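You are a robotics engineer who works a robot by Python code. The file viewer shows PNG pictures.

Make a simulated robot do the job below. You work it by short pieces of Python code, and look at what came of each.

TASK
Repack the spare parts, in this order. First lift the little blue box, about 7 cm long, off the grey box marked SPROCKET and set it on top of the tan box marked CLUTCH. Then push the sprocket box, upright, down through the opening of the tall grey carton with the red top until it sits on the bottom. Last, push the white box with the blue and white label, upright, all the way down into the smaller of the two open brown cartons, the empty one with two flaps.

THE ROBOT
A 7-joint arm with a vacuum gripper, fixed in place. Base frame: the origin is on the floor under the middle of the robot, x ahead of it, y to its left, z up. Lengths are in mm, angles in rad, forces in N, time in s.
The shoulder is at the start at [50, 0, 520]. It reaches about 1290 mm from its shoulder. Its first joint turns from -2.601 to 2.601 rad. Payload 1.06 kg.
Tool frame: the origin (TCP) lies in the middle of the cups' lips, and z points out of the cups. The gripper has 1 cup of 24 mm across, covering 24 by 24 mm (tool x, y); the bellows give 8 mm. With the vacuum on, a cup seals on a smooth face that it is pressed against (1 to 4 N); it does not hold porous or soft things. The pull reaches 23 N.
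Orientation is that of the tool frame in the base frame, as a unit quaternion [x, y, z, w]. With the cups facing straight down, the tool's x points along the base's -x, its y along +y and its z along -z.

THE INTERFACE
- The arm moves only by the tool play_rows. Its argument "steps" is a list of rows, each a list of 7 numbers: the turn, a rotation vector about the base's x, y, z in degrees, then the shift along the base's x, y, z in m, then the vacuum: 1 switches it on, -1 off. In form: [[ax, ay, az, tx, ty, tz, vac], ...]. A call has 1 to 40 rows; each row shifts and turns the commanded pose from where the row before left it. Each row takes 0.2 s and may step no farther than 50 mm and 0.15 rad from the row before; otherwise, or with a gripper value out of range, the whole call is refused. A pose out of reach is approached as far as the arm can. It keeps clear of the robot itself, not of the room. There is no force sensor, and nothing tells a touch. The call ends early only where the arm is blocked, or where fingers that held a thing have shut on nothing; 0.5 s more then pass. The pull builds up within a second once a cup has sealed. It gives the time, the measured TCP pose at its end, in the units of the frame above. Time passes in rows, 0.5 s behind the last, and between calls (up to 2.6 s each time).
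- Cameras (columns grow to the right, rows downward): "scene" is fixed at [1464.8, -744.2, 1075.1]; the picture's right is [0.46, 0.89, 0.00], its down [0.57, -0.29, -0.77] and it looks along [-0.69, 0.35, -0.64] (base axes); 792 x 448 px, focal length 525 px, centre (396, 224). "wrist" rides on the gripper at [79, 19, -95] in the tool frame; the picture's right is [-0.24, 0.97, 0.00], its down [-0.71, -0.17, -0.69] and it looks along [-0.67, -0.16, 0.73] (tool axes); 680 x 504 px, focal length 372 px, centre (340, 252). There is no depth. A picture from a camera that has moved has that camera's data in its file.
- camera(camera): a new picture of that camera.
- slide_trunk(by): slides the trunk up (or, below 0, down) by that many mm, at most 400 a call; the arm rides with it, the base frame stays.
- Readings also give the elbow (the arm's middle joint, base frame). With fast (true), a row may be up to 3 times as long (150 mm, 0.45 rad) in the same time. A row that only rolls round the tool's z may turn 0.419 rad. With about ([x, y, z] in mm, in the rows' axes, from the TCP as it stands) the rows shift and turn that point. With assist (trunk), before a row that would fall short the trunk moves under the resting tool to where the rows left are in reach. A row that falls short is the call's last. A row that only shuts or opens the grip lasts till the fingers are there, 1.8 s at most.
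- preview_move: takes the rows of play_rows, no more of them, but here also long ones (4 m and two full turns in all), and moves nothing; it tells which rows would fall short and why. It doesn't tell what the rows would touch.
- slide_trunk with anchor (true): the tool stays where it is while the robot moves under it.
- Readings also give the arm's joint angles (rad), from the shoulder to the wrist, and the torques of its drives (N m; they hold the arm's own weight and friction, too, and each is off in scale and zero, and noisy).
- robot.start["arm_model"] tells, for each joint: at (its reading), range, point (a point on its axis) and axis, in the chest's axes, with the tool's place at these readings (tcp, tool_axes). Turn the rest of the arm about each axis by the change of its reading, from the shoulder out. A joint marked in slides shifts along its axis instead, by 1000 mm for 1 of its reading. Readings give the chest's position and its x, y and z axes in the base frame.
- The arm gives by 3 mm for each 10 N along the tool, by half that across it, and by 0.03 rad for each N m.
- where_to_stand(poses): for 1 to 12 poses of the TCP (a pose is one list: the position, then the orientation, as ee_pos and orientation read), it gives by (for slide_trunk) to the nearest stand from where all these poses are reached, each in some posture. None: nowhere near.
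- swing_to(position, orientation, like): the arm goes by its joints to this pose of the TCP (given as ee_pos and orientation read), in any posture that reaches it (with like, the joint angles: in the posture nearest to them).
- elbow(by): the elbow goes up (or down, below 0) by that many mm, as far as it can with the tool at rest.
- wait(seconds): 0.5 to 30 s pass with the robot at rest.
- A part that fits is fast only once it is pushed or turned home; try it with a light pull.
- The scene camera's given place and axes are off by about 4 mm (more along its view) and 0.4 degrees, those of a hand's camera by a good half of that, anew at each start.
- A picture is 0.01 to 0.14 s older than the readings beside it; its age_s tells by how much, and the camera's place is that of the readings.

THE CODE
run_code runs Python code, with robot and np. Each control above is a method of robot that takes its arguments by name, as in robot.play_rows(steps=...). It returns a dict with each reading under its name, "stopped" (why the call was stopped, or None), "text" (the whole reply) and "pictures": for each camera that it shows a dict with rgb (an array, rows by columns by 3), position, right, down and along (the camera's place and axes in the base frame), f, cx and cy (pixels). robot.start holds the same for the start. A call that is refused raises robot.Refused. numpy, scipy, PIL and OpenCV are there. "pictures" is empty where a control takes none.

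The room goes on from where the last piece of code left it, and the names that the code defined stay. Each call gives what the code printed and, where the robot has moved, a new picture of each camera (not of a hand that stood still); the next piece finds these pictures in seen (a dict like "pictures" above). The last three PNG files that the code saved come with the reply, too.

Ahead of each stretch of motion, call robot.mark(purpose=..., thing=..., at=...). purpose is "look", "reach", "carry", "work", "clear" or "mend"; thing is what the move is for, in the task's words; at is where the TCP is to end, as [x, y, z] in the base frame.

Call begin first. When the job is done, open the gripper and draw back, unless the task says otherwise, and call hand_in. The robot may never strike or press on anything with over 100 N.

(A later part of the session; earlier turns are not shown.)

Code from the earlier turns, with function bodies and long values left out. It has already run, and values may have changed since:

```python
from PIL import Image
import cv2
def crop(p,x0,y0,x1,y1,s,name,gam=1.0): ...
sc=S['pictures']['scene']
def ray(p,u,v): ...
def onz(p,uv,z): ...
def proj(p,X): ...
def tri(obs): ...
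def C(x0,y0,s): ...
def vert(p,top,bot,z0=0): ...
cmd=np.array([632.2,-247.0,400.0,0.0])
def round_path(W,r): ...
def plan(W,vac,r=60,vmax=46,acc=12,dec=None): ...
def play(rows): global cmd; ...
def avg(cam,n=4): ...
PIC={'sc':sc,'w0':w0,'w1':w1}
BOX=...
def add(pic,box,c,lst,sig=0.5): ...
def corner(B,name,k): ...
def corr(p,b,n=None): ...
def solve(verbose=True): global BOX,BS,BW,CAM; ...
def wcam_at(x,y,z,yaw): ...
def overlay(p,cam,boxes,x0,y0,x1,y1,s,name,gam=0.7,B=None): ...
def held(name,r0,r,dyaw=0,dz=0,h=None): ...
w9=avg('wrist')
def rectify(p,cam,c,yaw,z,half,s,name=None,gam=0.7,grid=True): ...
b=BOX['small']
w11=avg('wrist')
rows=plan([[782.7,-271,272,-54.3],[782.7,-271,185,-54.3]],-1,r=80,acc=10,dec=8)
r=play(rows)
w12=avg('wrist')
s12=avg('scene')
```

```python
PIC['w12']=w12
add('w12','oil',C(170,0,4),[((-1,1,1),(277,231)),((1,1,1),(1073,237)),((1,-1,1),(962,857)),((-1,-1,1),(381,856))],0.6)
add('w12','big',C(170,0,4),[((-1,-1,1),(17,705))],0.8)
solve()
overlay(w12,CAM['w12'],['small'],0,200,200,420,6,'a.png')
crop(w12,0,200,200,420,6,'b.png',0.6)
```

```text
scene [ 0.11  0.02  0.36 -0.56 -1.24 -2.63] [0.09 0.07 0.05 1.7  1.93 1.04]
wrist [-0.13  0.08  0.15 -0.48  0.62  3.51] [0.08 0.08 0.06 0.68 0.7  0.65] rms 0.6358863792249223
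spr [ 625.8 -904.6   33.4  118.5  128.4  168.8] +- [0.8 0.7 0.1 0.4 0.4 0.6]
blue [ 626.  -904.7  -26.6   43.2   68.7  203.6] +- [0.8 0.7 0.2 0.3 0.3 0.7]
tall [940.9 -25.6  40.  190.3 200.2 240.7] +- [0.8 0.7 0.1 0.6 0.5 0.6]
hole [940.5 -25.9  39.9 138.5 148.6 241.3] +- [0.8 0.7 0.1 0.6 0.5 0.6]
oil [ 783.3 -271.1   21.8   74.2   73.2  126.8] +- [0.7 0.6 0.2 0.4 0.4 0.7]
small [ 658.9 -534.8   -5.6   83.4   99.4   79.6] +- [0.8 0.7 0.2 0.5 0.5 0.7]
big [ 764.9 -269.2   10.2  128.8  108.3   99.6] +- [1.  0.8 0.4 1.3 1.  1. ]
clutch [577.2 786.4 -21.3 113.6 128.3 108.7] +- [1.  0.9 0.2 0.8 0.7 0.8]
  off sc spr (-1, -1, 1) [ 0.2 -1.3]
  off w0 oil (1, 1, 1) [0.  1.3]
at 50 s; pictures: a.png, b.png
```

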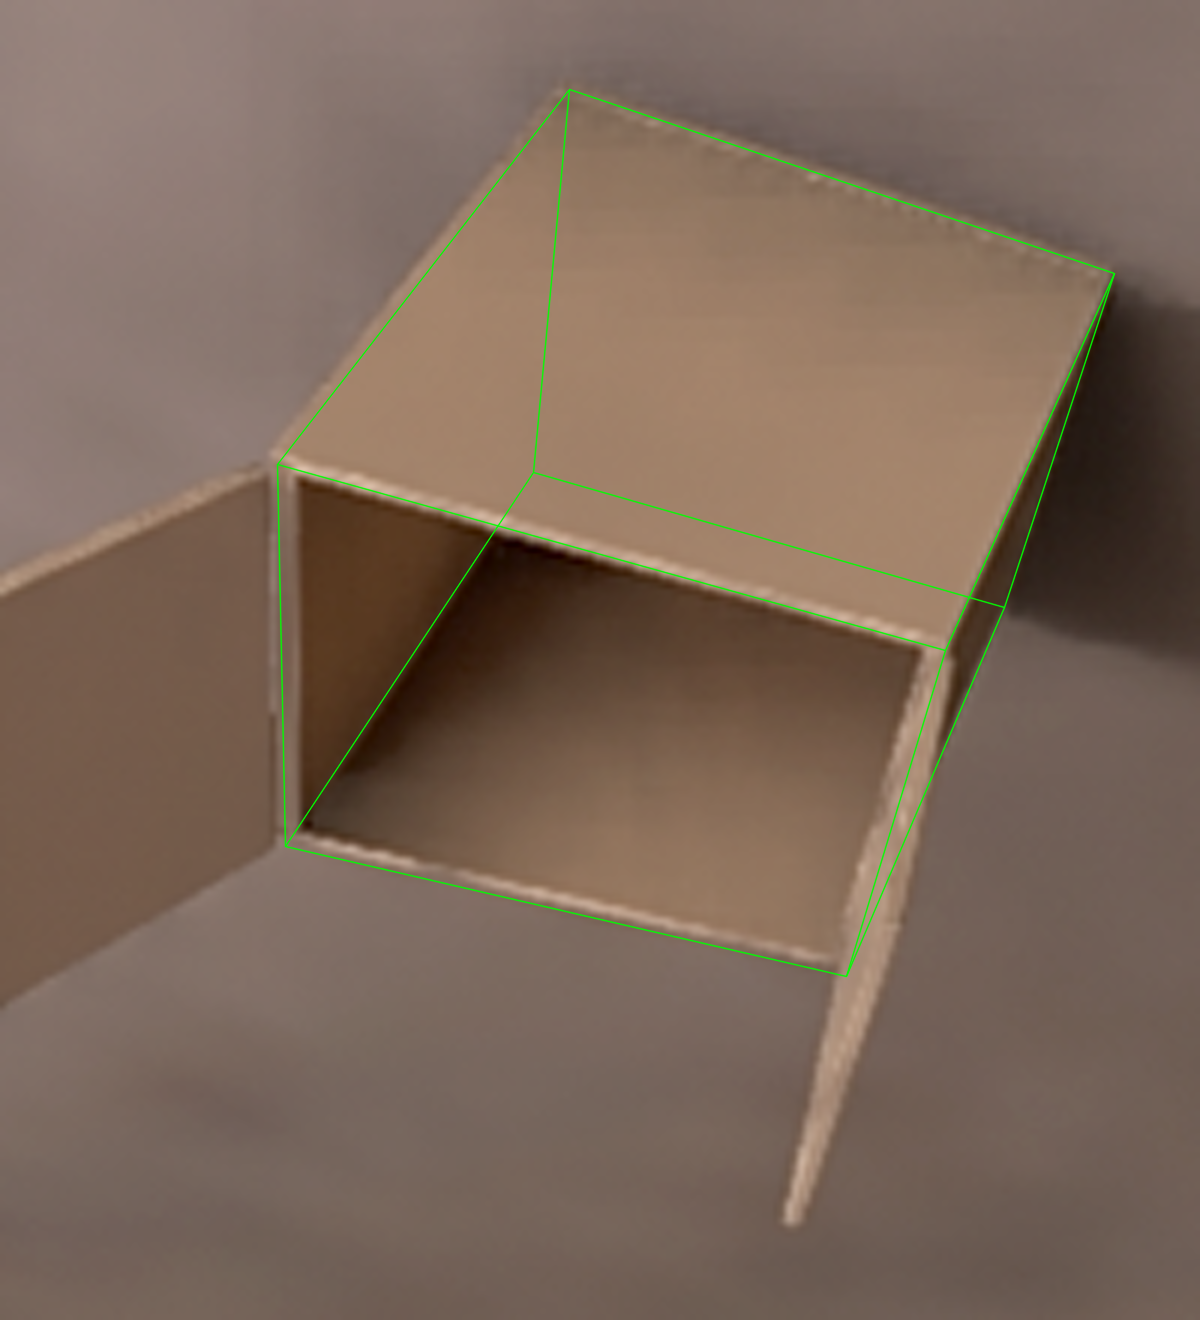

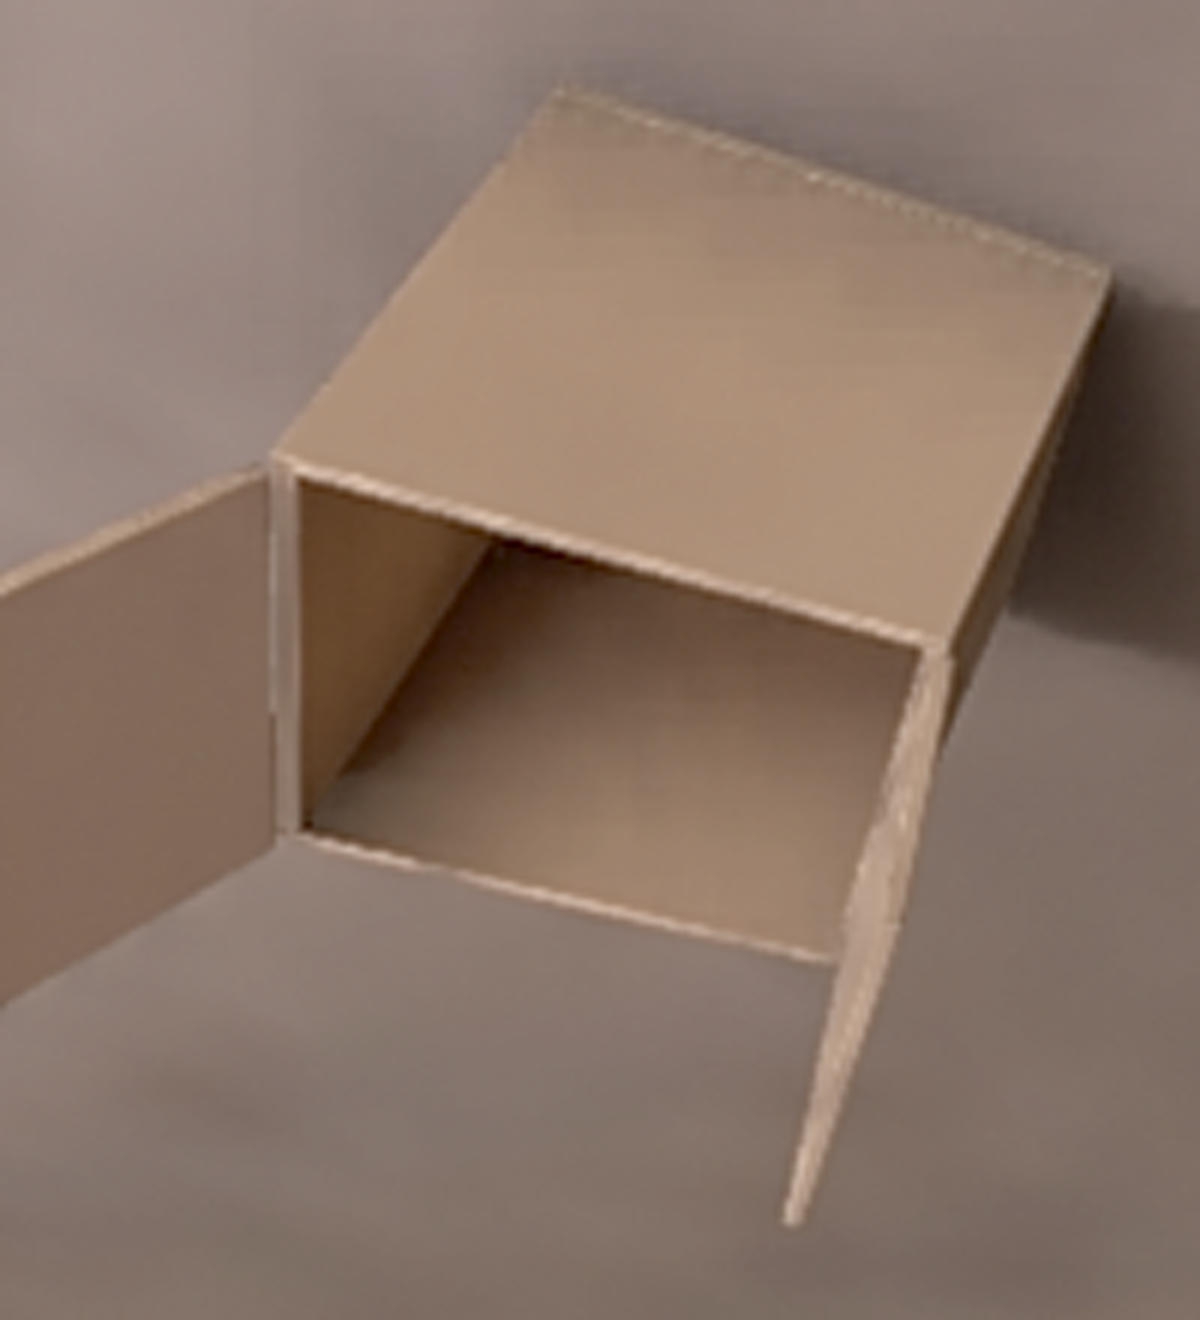

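```python
add('w12','small',C(0,200,6),[((-1,1,1),(272,453)),((1,1,1),(947,642)),((-1,-1,1),(279,838)),((-1,1,0),(560,83)),((1,1,0),(1112,268))],0.5)
solve()
b=BOX['oil']
robot.mark(purpose='reach',thing='white box with the blue and white label',at=[783,-271,123])
rows=plan([[b[0]-0.5,b[1]-0.2,123,-54.3]],-1,acc=9,dec=6)
rows[-1][6]=1
rows+=[[0,0,0,0,0,0,1]]*2
r=play(rows)
w13=avg('wrist');s13=avg('scene');r13=r
overlay(w13,corr(w13,BW),['oil'],0,0,680,504,2,'a.png')
```

```text
scene [ 0.11  0.02  0.35 -0.45 -1.2  -2.61] [0.09 0.07 0.05 1.7  1.93 1.03]
wrist [-0.17  0.12  0.15 -0.54  0.37  3.49] [0.07 0.07 0.06 0.68 0.67 0.64] rms 0.6464886447746464
spr [ 625.8 -904.5   33.4  118.5  128.4  168.6] +- [0.8 0.7 0.1 0.4 0.4 0.6]
blue [ 626.  -904.7  -26.5   43.3   68.7  203.5] +- [0.8 0.7 0.2 0.3 0.3 0.6]
tall [940.9 -25.4  40.  190.3 200.3 240.7] +- [0.8 0.7 0.1 0.6 0.5 0.6]
hole [940.5 -25.7  39.9 138.6 148.6 241.2] +- [0.8 0.7 0.1 0.6 0.5 0.6]
oil [ 783.5 -271.1   21.8   74.2   73.2  126.7] +- [0.7 0.6 0.2 0.4 0.4 0.7]
small [ 658.7 -534.5   -5.6   84.    99.6   79. ] +- [0.8 0.7 0.2 0.3 0.4 0.4]
big [ 764.9 -269.1   10.3  128.8  108.5   99.6] +- [1.  0.8 0.4 1.3 1.  0.9]
clutch [577.2 786.5 -21.3 113.6 128.4 108.6] +- [1.  0.9 0.2 0.8 0.6 0.8]
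  off sc spr (-1, -1, 1) [ 0.1 -1.3]
  off w0 oil (1, 1, 1) [-0.   1.4]
  off w0 small (-1, -1, 1) [-1.3 -0.9]
8 rows; cmd [ 783.  -271.3  123.   -54.3] stopped None
t: 51.9
ee_pos: [784.5, -271.5, 125.3]
orientation: [0.454, 0.891, 0.002, 0.0]
joint angles: [0.354, 1.318, 0.161, 0.168, 0.002, -1.319, 0.59]
joint torques: [-0.74, 2.23, -2.74, 1.6, 0.09, 0.08, 0.24]
elbow: [693.0, -238.0, 343.1]
joints allow a turn about the tool's z of: [2.269, -3.491]
trunk travel left (down, up): [-15.0, 695.0]
chest position: [-0.5, -0.7, 521.1]
chest axes: [[1.0, 0.0, 0.0001], [0.0, 1.0, -0.0001], [-0.0001, 0.0001, 1.0]]
at 52 s; pictures: scene, wrist, a.png
```

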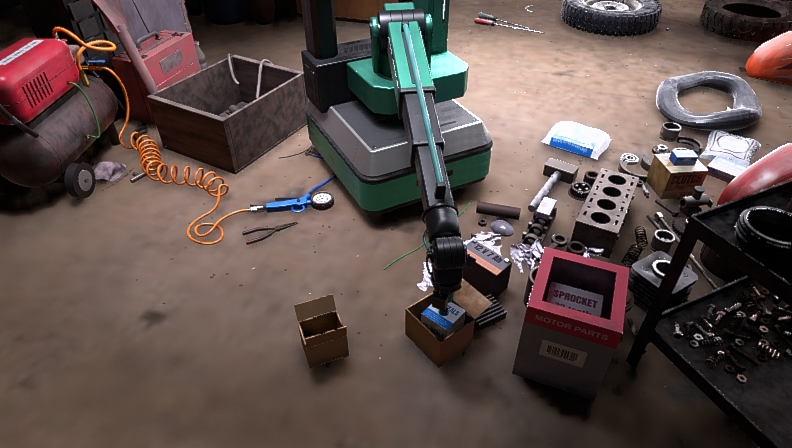

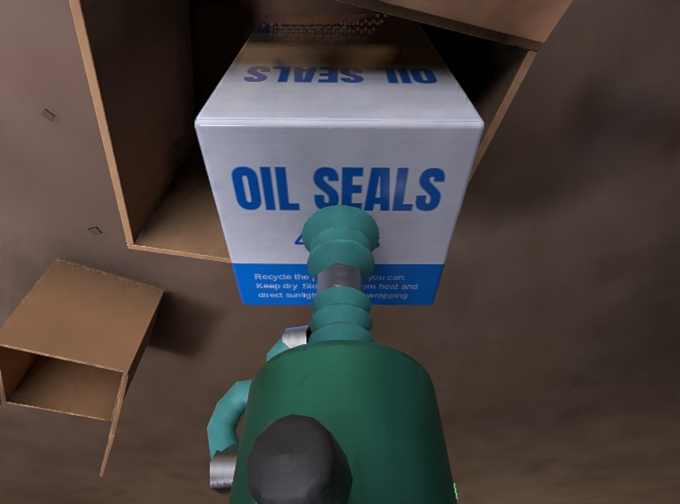

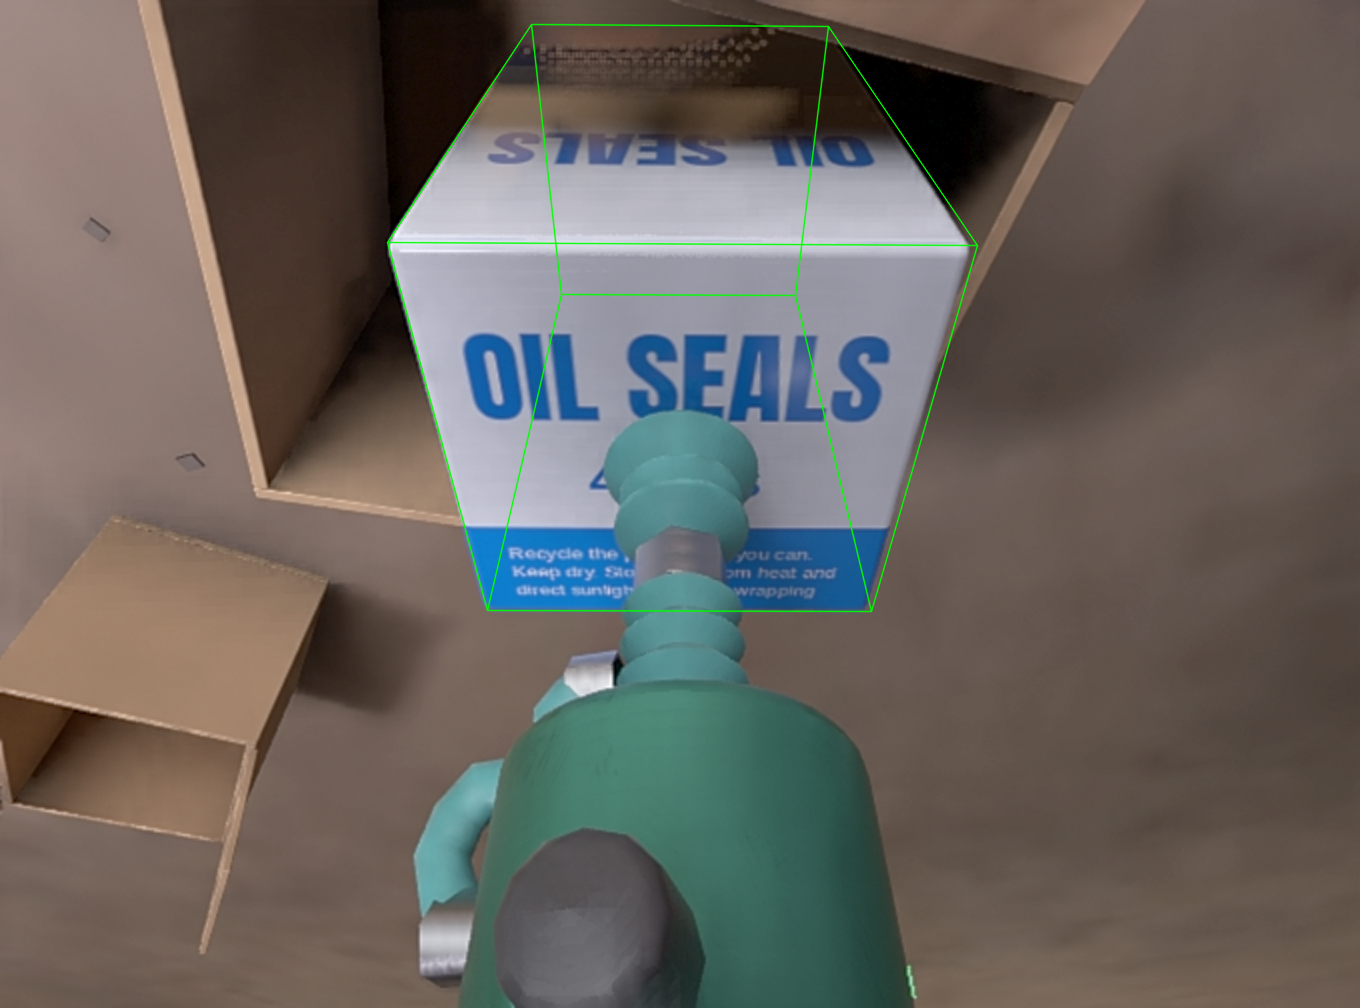

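```python
robot.mark(purpose='carry',thing='white box with the blue and white label',at=[659,-535,218])
rows=plan([[782.5,-271,131,-54.3],[778,-269,165,-54.3],[776,-269,288,-54.3],[658.7,-534.6,288,-81.6],[658.7,-534.6,218,-81.6]],1,r=[4,10,45,36],vmax=36,acc=6,dec=4)
print((np.cumsum(np.array(rows)[:,[3,4,5,2]]*[1e3,1e3,1e3,1],0)+cmd))
print(robot.preview_move(steps=rows)['text'])
r=play(rows)
w14=avg('wrist');s14=avg('scene');r14=r
crop(w14,180,0,500,150,4,'a.png',0.7)
crop(s14,270,230,380,380,7,'b.png',0.6)
```

```text
[[ 782.8 -271.2  126.1  -54.3]
 [ 782.  -270.8  134.7  -54.3]
 [ 780.1 -270.   148.8  -54.3]
 [ 778.1 -269.1  168.3  -54.3]
 [ 777.5 -269.   193.6  -54.3]
 [ 777.  -269.   224.3  -54.3]
 [ 775.8 -270.5  258.7  -54.5]
 [ 766.9 -289.7  284.2  -56.4]
 [ 753.1 -320.9  288.   -59.6]
 [ 739.1 -352.5  288.   -62.9]
 [ 725.1 -384.1  288.   -66.1]
 [ 711.2 -415.8  288.   -69.4]
 [ 697.3 -447.2  288.   -72.6]
 [ 684.5 -476.2  288.   -75.6]
 [ 673.2 -501.7  288.   -78.2]
 [ 663.9 -522.9  282.1  -80.4]
 [ 659.3 -533.2  265.4  -81.5]
 [ 658.7 -534.6  248.7  -81.6]
 [ 658.7 -534.6  235.5  -81.6]
 [ 658.7 -534.6  226.   -81.6]
 [ 658.7 -534.6  220.1  -81.6]
 [ 658.7 -534.6  218.   -81.6]]
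every row is in reach
22 rows; cmd [ 658.7 -534.6  218.   -81.6] stopped None
t: 56.7
ee_pos: [658.7, -534.6, 217.2]
orientation: [0.654, 0.756, -0.001, 0.0]
joint angles: [0.719, 1.438, 0.166, 0.171, -0.002, -1.438, 0.707]
joint torques: [-0.76, 3.98, -1.09, 2.13, 0.08, -0.01, 0.14]
elbow: [584.1, -467.5, 426.6]
joints allow a turn about the tool's z of: [2.269, -3.665]
trunk travel left (down, up): [-15.0, 695.0]
chest position: [-0.4, -0.7, 521.1]
chest axes: [[1.0, 0.0, 0.0], [0.0, 1.0, 0.0], [0.0, 0.0, 1.0]]
at 57 s; pictures: scene, wrist, a.png, b.png
```

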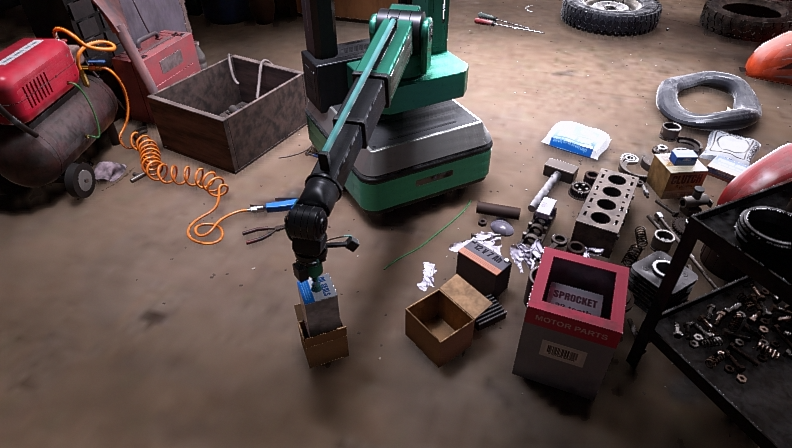

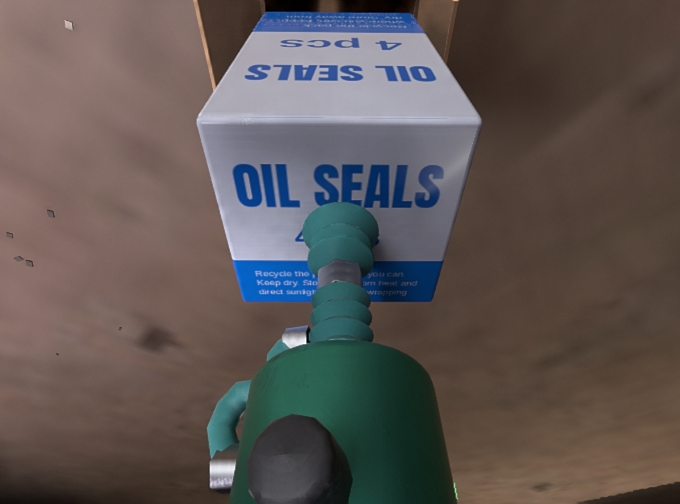

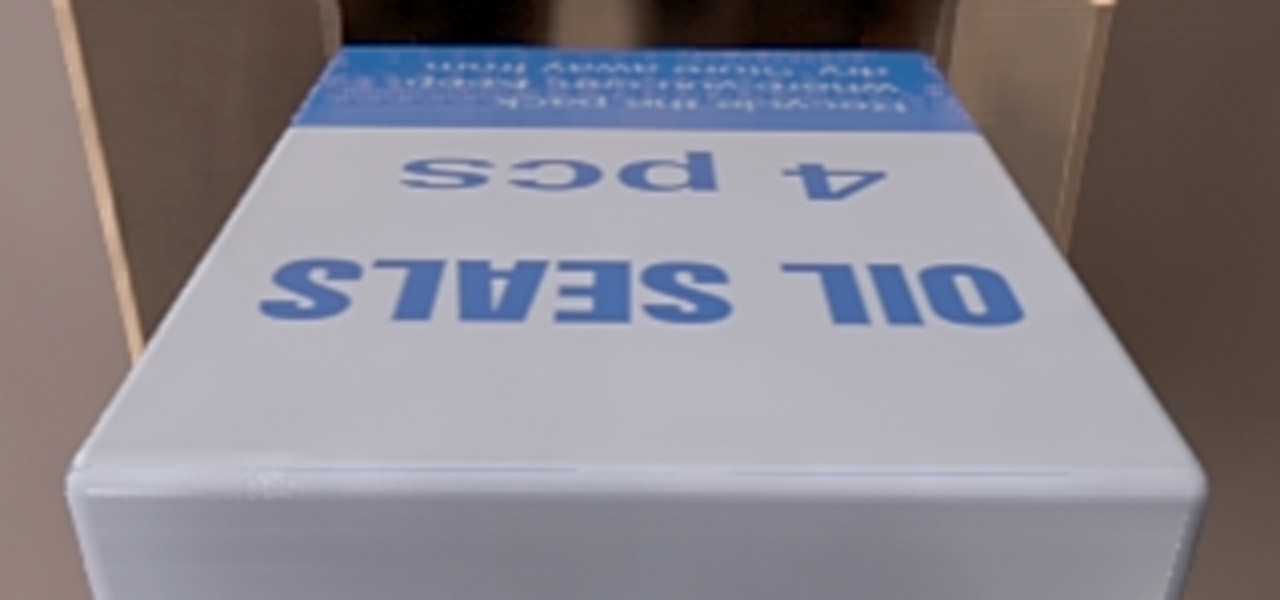

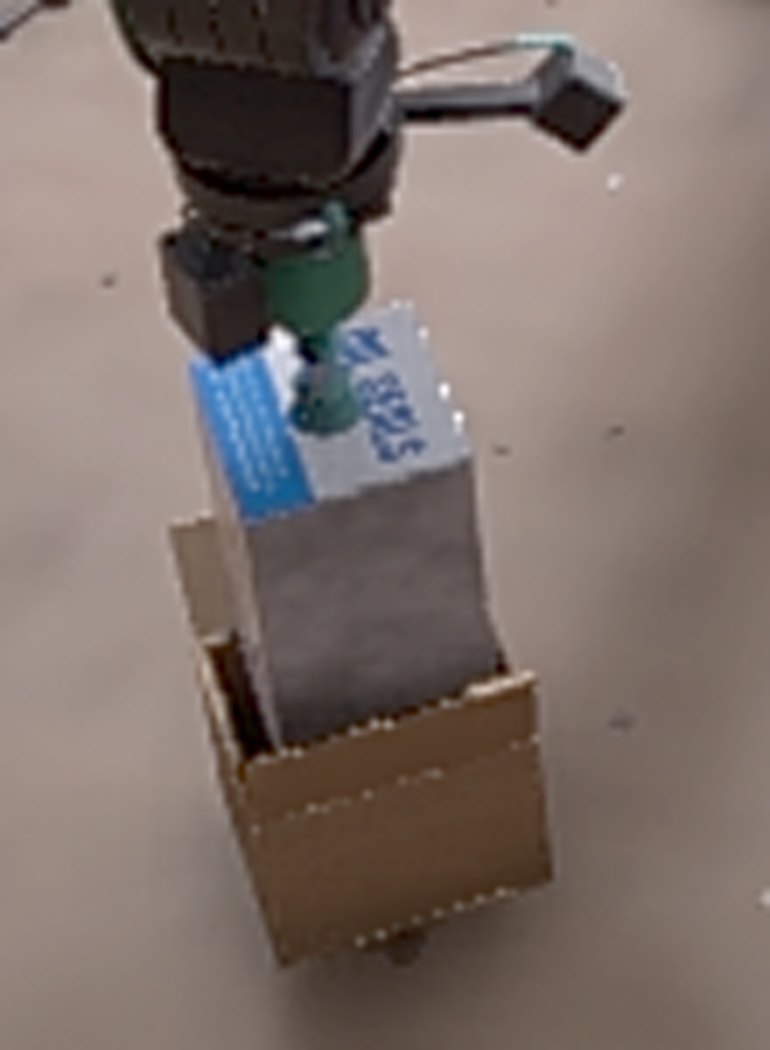

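```python
cam=corr(w14,BW)
im=(255*(w14['rgb']/255.)**0.5).astype(np.uint8)
Image.fromarray(np.hstack([cv2.resize(im[0:40,a:a+40],None,fx=18,fy=18,interpolation=cv2.INTER_CUBIC) for a in (245,395)])).save('a.png')
b=BOX['small'];a=np.radians(b[2])
def loc(X): d=np.array(X)[:2]-b[:2];return np.array([d[0]*np.cos(a)+d[1]*np.sin(a),-d[0]*np.sin(a)+d[1]*np.cos(a),X[2]])
print(w14['rgb'][2:10:2,255:272].sum(2));print(w14['rgb'][2:10:2,408:425].sum(2))
c=C(180,0,4)
for z in (93,95):
    print('bottom corners',[loc(onz(cam,c(*q),z)) for q in [(340,44),(927,50)]])
print('top corners',[loc(onz(cam,q,218.5)) for q in [c(62,476),c(1213,481),(243,302),(433,302)]])
print('rim inner',[loc(onz(cam,c(*q),79)) for q in [(339,20),(938,20)]])
print('flap',[loc(onz(cam,c(*q),z)) for q,z in [((66,10),114.5),((137,350),114.5),((1101,15),122.5),((1063,240),122.5)]])
```

```text
[[124 126 126 126 128 175 172 175 180 140  46  20  24  24  20  17  17]
 [123 123 123 124 126 169 172 171 175 167  60  15  21  22  20  18  15]
 [125 122 122 122 124 144 159 160 167 175  62   8  14  12  11  13  11]
 [123 123 123 120 118 130 169 174 182 181  61   6  10  10  13  16  13]]
[[ 35  43  46  49  55  61  71 115 119 112 120 196 216 215 212 213 216]
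 [ 37  47  51  52  58  65  76 126 118 108 120 212 217 214 215 215 218]
 [ 43  48  56  59  67  78 112 132 118 116 146 217 218 214 214 214 217]
 [ 42  49  60  65  70  85 141 141 121 119 168 219 220 215 213 213 216]]
bottom corners [array([-38.3,  39. ,  93. ]), array([35.1, 38.8, 93. ])]
bottom corners [array([-38. ,  39.4,  95. ]), array([34.7, 39.2, 95. ])]
top corners [array([-37.7,  38.7, 218.5]), array([ 35.7,  38.8, 218.5]), array([-38.3, -34.8, 218.5]), array([ 35.8, -34.4, 218.5])]
rim inner [array([-40.5,  39.1,  79. ]), array([38.4, 39.6, 79. ])]
flap [array([-64.6,  46.1, 114.5]), array([-65. ,   9.5, 114.5]), array([ 48.3,  47.6, 122.5]), array([ 48.7,  25.4, 122.5])]
at 57 s; pictures: a.png
```

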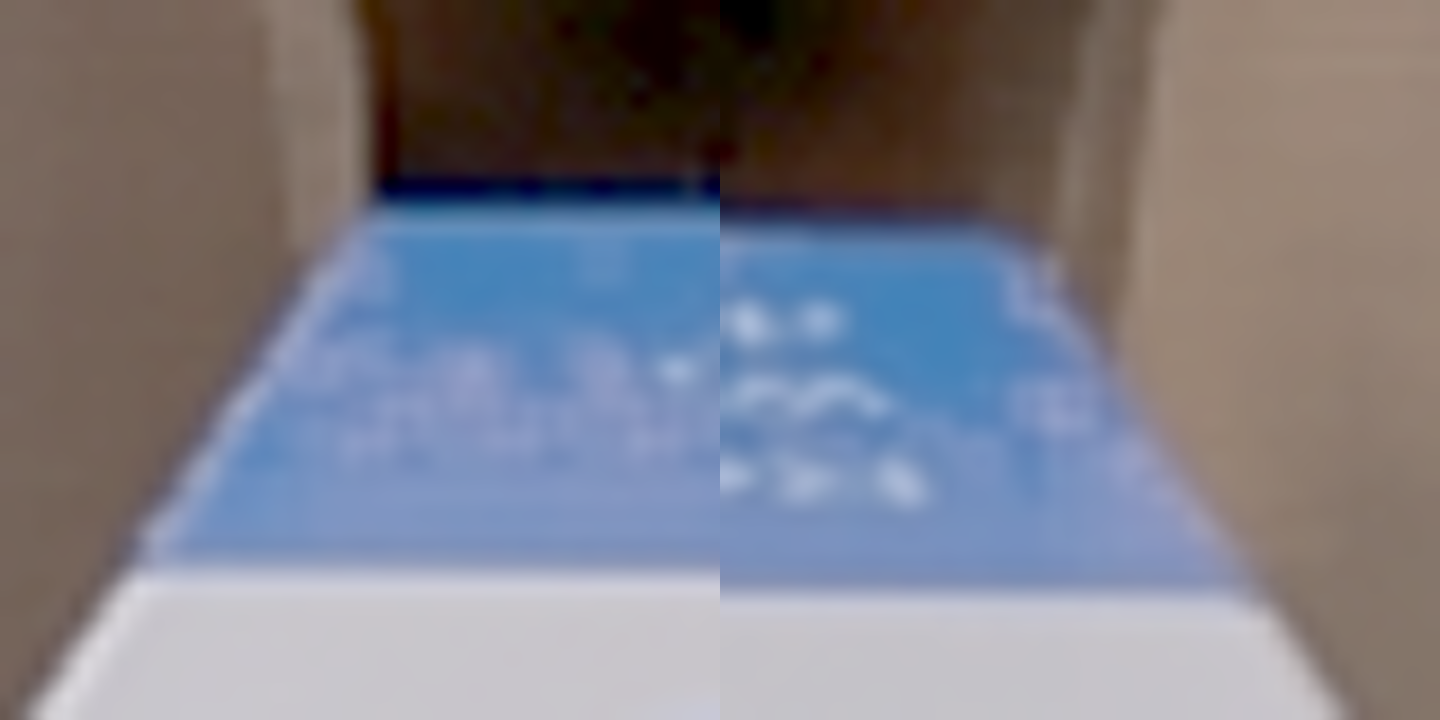

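```python
robot.mark(purpose='work',thing='white box with the blue and white label',at=[659,-536,123.5])
rows=plan([[658.9,-535.8,208,-81.6],[658.9,-535.8,193,-81.6]],1,r=3,vmax=6,acc=4,dec=6)
r=play(rows)
w15=avg('wrist',2);s15=avg('scene',2)
crop(w15,180,0,500,150,4,'a.png',0.6)
```

```text
6 rows; cmd [ 658.9 -535.8  193.   -81.6] stopped None
t: 58.2
ee_pos: [659.4, -536.4, 193.4]
orientation: [0.654, 0.756, -0.001, 0.0]
joint angles: [0.721, 1.407, 0.168, 0.175, -0.002, -1.408, 0.705]
joint torques: [-1.29, 4.13, -1.98, 0.72, 0.03, 0.03, 0.14]
elbow: [584.9, -469.8, 402.4]
joints allow a turn about the tool's z of: [2.269, -3.665]
trunk travel left (down, up): [-15.0, 695.0]
chest position: [-0.4, -0.7, 521.1]
chest axes: [[1.0, 0.0, 0.0], [0.0, 1.0, 0.0], [0.0, 0.0, 1.0]]
at 58 s; pictures: scene, wrist, a.png
```

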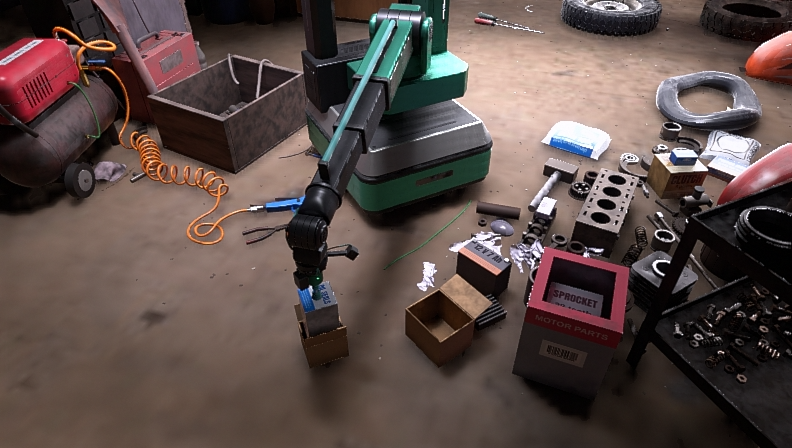

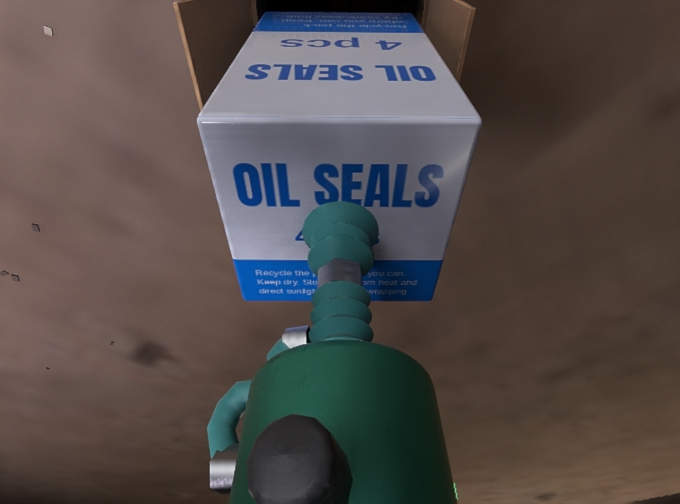

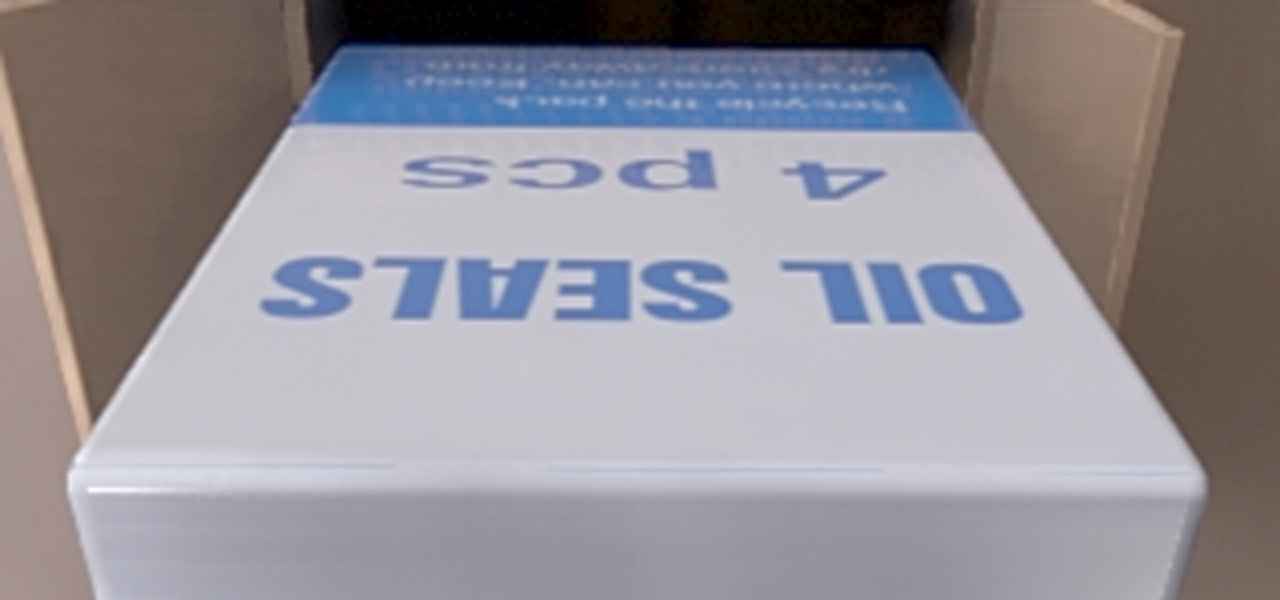

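```python
rows=plan([[658.9,-535.8,123,-81.6]],1,vmax=14,acc=6,dec=2.5)
r=play(rows)
w16=avg('wrist',2);s16=avg('scene',2)
overlay(s16,CAM['sc'],['small'],270,250,380,380,7,'a.png',0.6)
```

```text
9 rows; cmd [ 658.9 -535.8  123.   -81.6] stopped None
t: 60.3
ee_pos: [658.6, -534.7, 124.9]
orientation: [0.654, 0.756, 0.0, 0.0]
joint angles: [0.721, 1.328, 0.175, 0.18, 0.0, -1.328, 0.705]
joint torques: [0.07, 0.8, 0.03, 3.64, -0.13, 0.24, 0.2]
elbow: [585.6, -470.6, 344.3]
joints allow a turn about the tool's z of: [2.269, -3.665]
trunk travel left (down, up): [-15.0, 695.0]
chest position: [-0.5, -0.6, 521.2]
chest axes: [[1.0, 0.0001, 0.0003], [-0.0001, 1.0, -0.0003], [-0.0003, 0.0003, 1.0]]
at 60 s; pictures: scene, wrist, a.png
```

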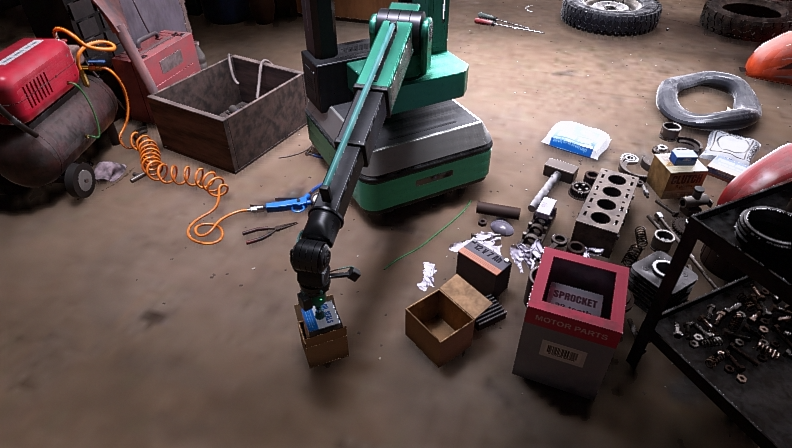

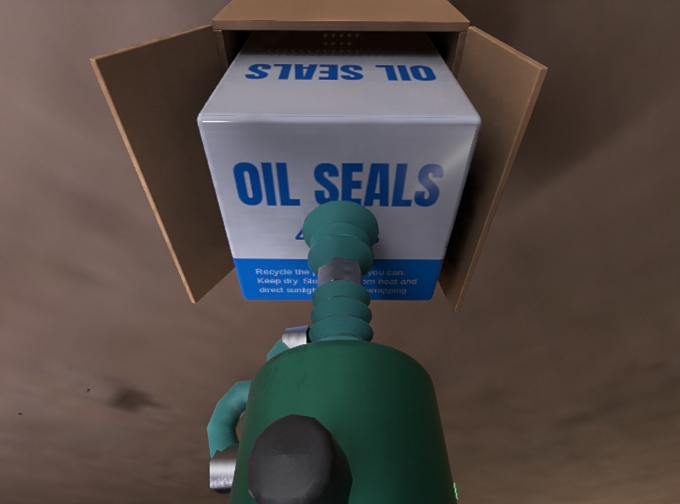

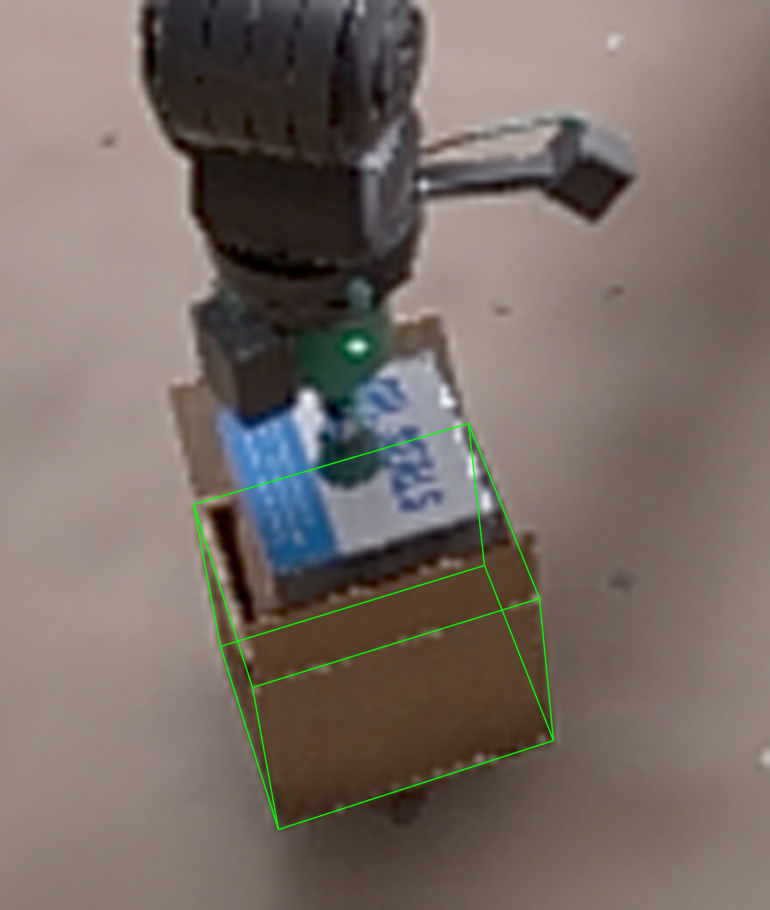

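```python
robot.mark(purpose='clear',thing='white box with the blue and white label',at=[659,-500,300])
rows=[[0,0,0,0,0,0,-1]]*2+plan([[658.9,-535.8,190,-81.6],[659,-500,300,-81.6]],-1,r=30,acc=9)
r=play(rows)
w17=avg('wrist');s17=avg('scene')
crop(s17,260,110,792,420,3,'a.png',0.7)
crop(w17,230,0,450,160,6,'b.png',0.7)
d=np.abs(cv2.GaussianBlur(s17['rgb'],(3,3),0).astype(int)-cv2.GaussianBlur(sc['rgb'],(3,3),0)).max(2)
Image.fromarray(cv2.resize(np.clip(d*4,0,255).astype(np.uint8),None,fx=2,fy=2)).save('c.png')
```

```text
11 rows; cmd [ 659.  -500.   300.   -81.6] stopped None
t: 63.4
ee_pos: [659.9, -498.5, 300.4]
orientation: [0.654, 0.756, -0.001, 0.0]
joint angles: [0.684, 1.538, 0.152, 0.157, 0.0, -1.538, 0.742]
joint torques: [-1.38, 18.63, -0.58, 0.78, 0.05, 0.1, 0.24]
elbow: [584.1, -434.6, 496.3]
joints allow a turn about the tool's z of: [2.269, -3.665]
trunk travel left (down, up): [-15.0, 695.0]
chest position: [-0.4, -0.7, 521.1]
chest axes: [[1.0, 0.0, 0.0], [0.0, 1.0, 0.0], [0.0, 0.0, 1.0]]
at 63 s; pictures: scene, wrist, a.png, b.png, c.png
```

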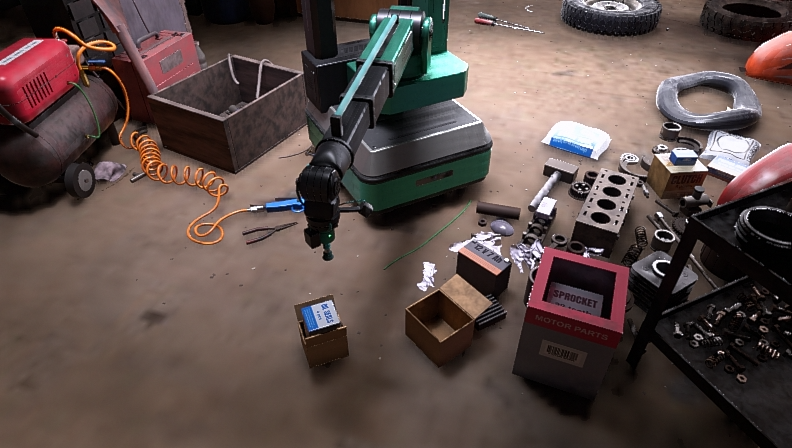

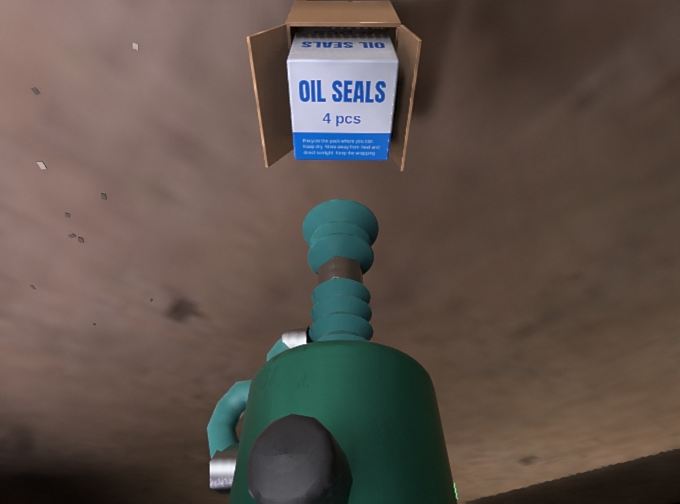

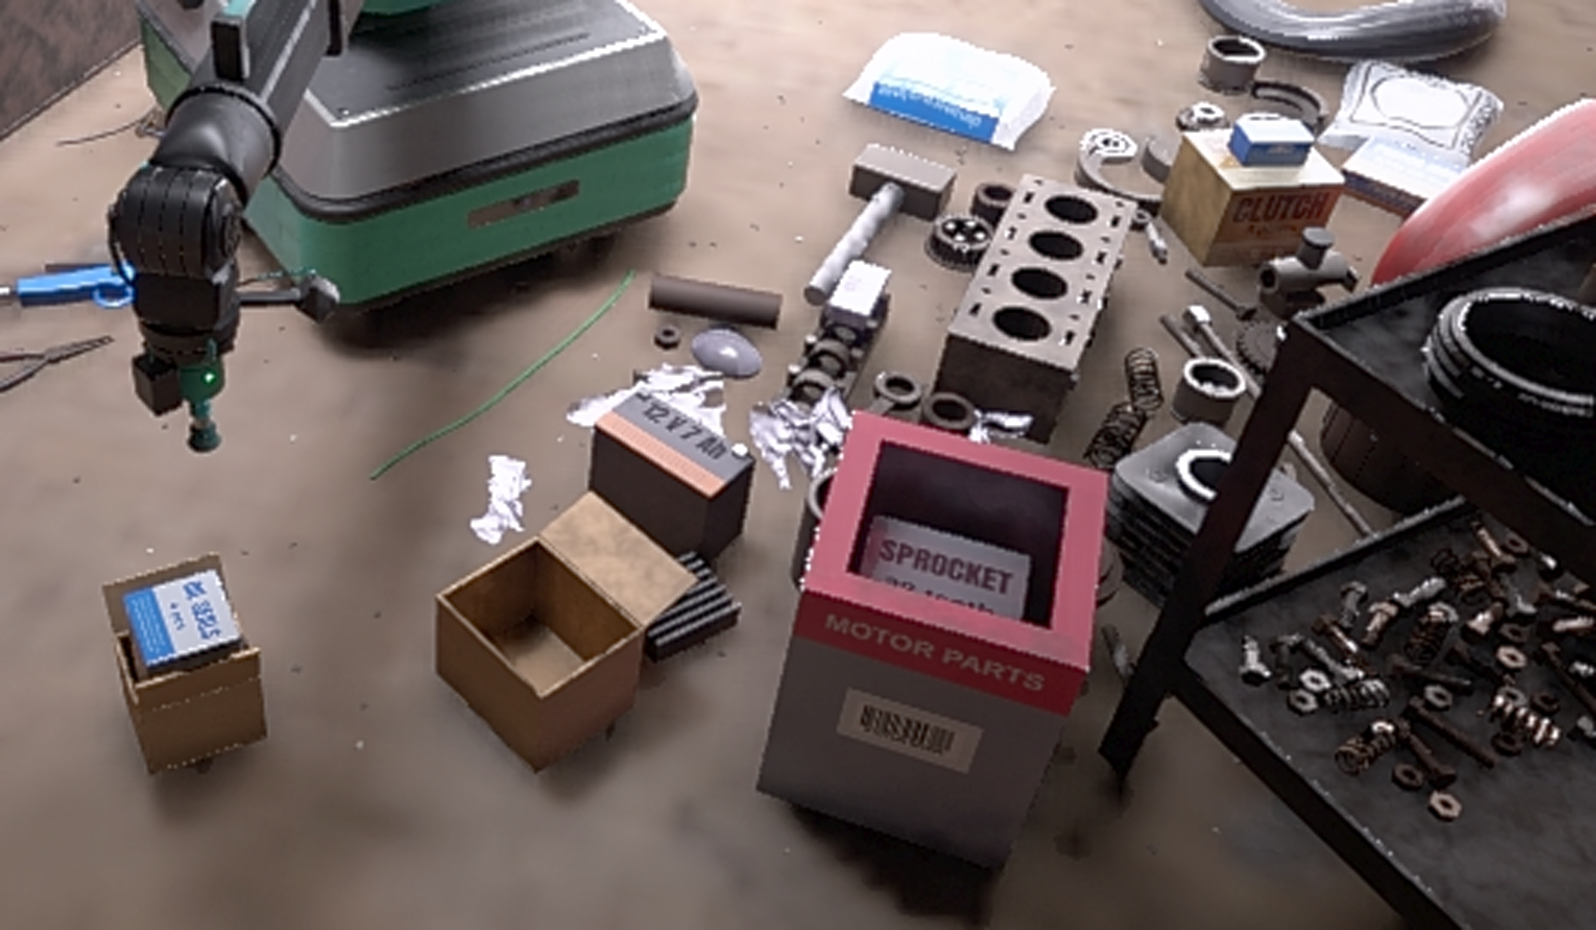

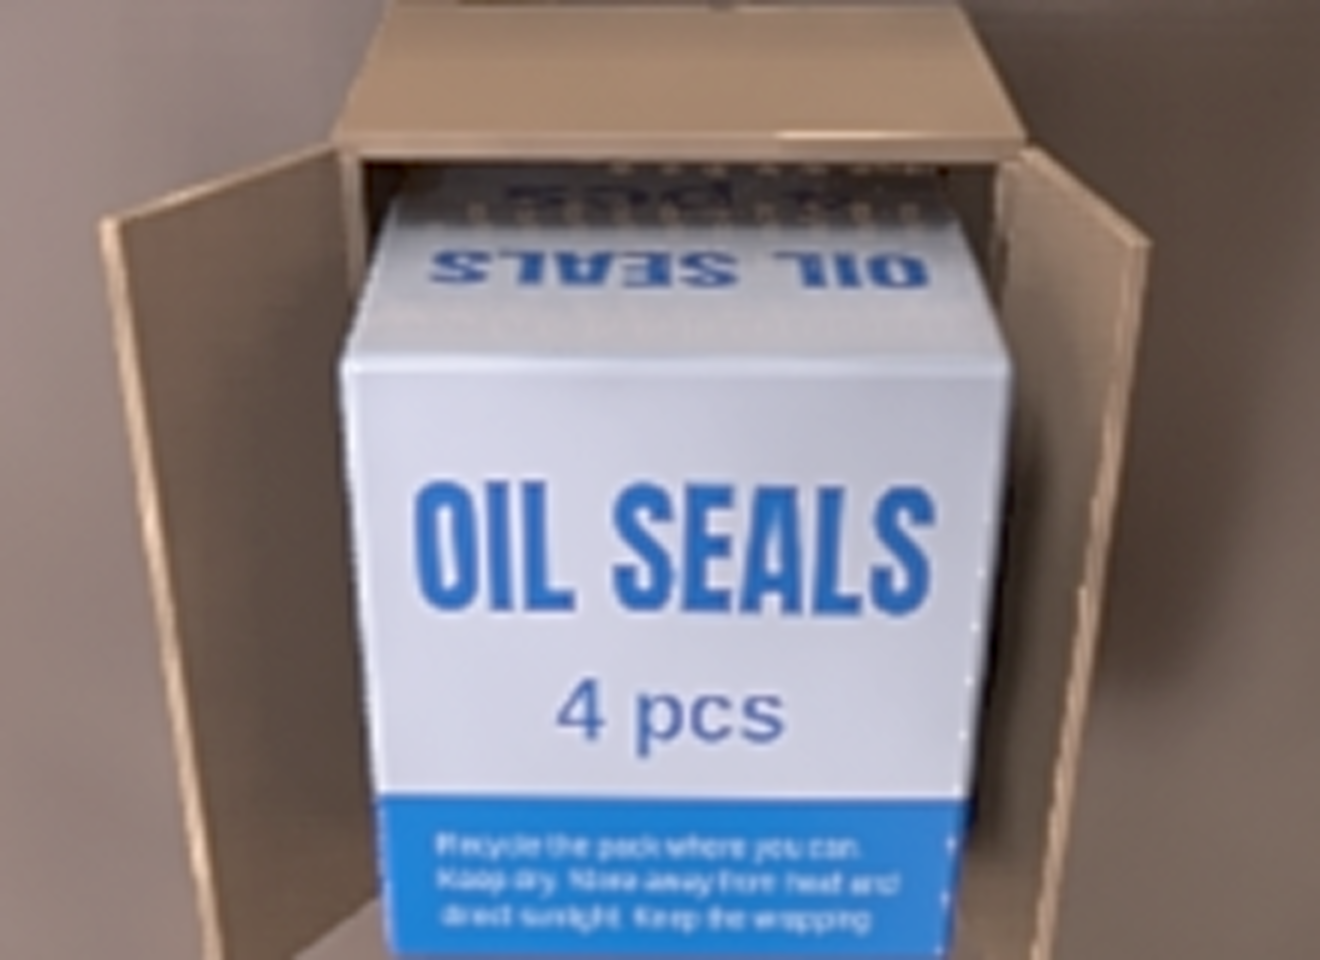

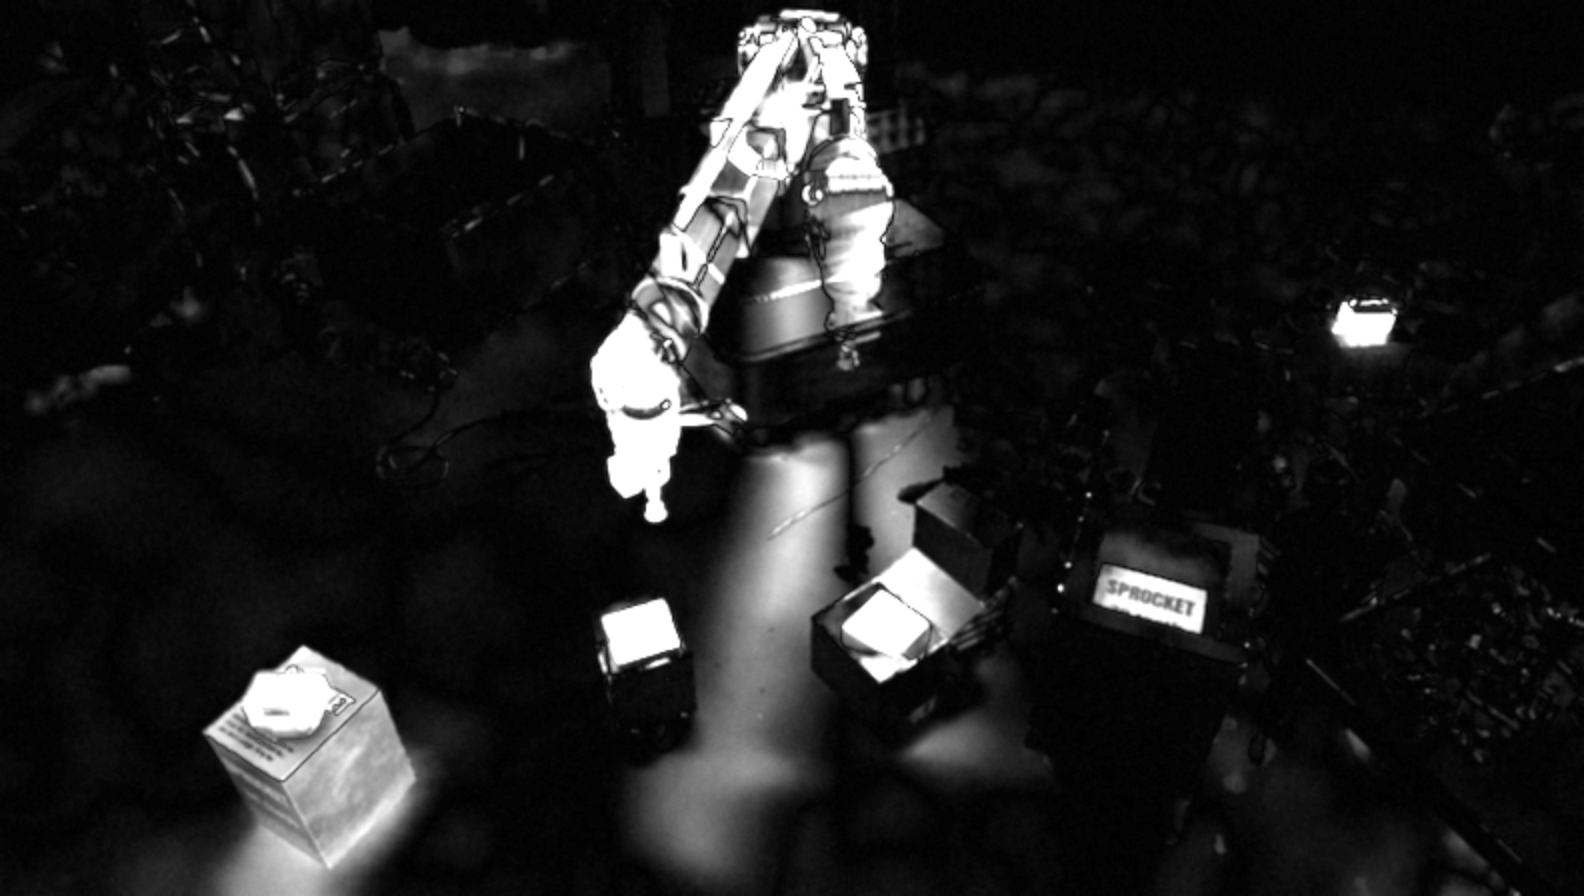

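Request:
hand_in()

```text
Handed in.
```

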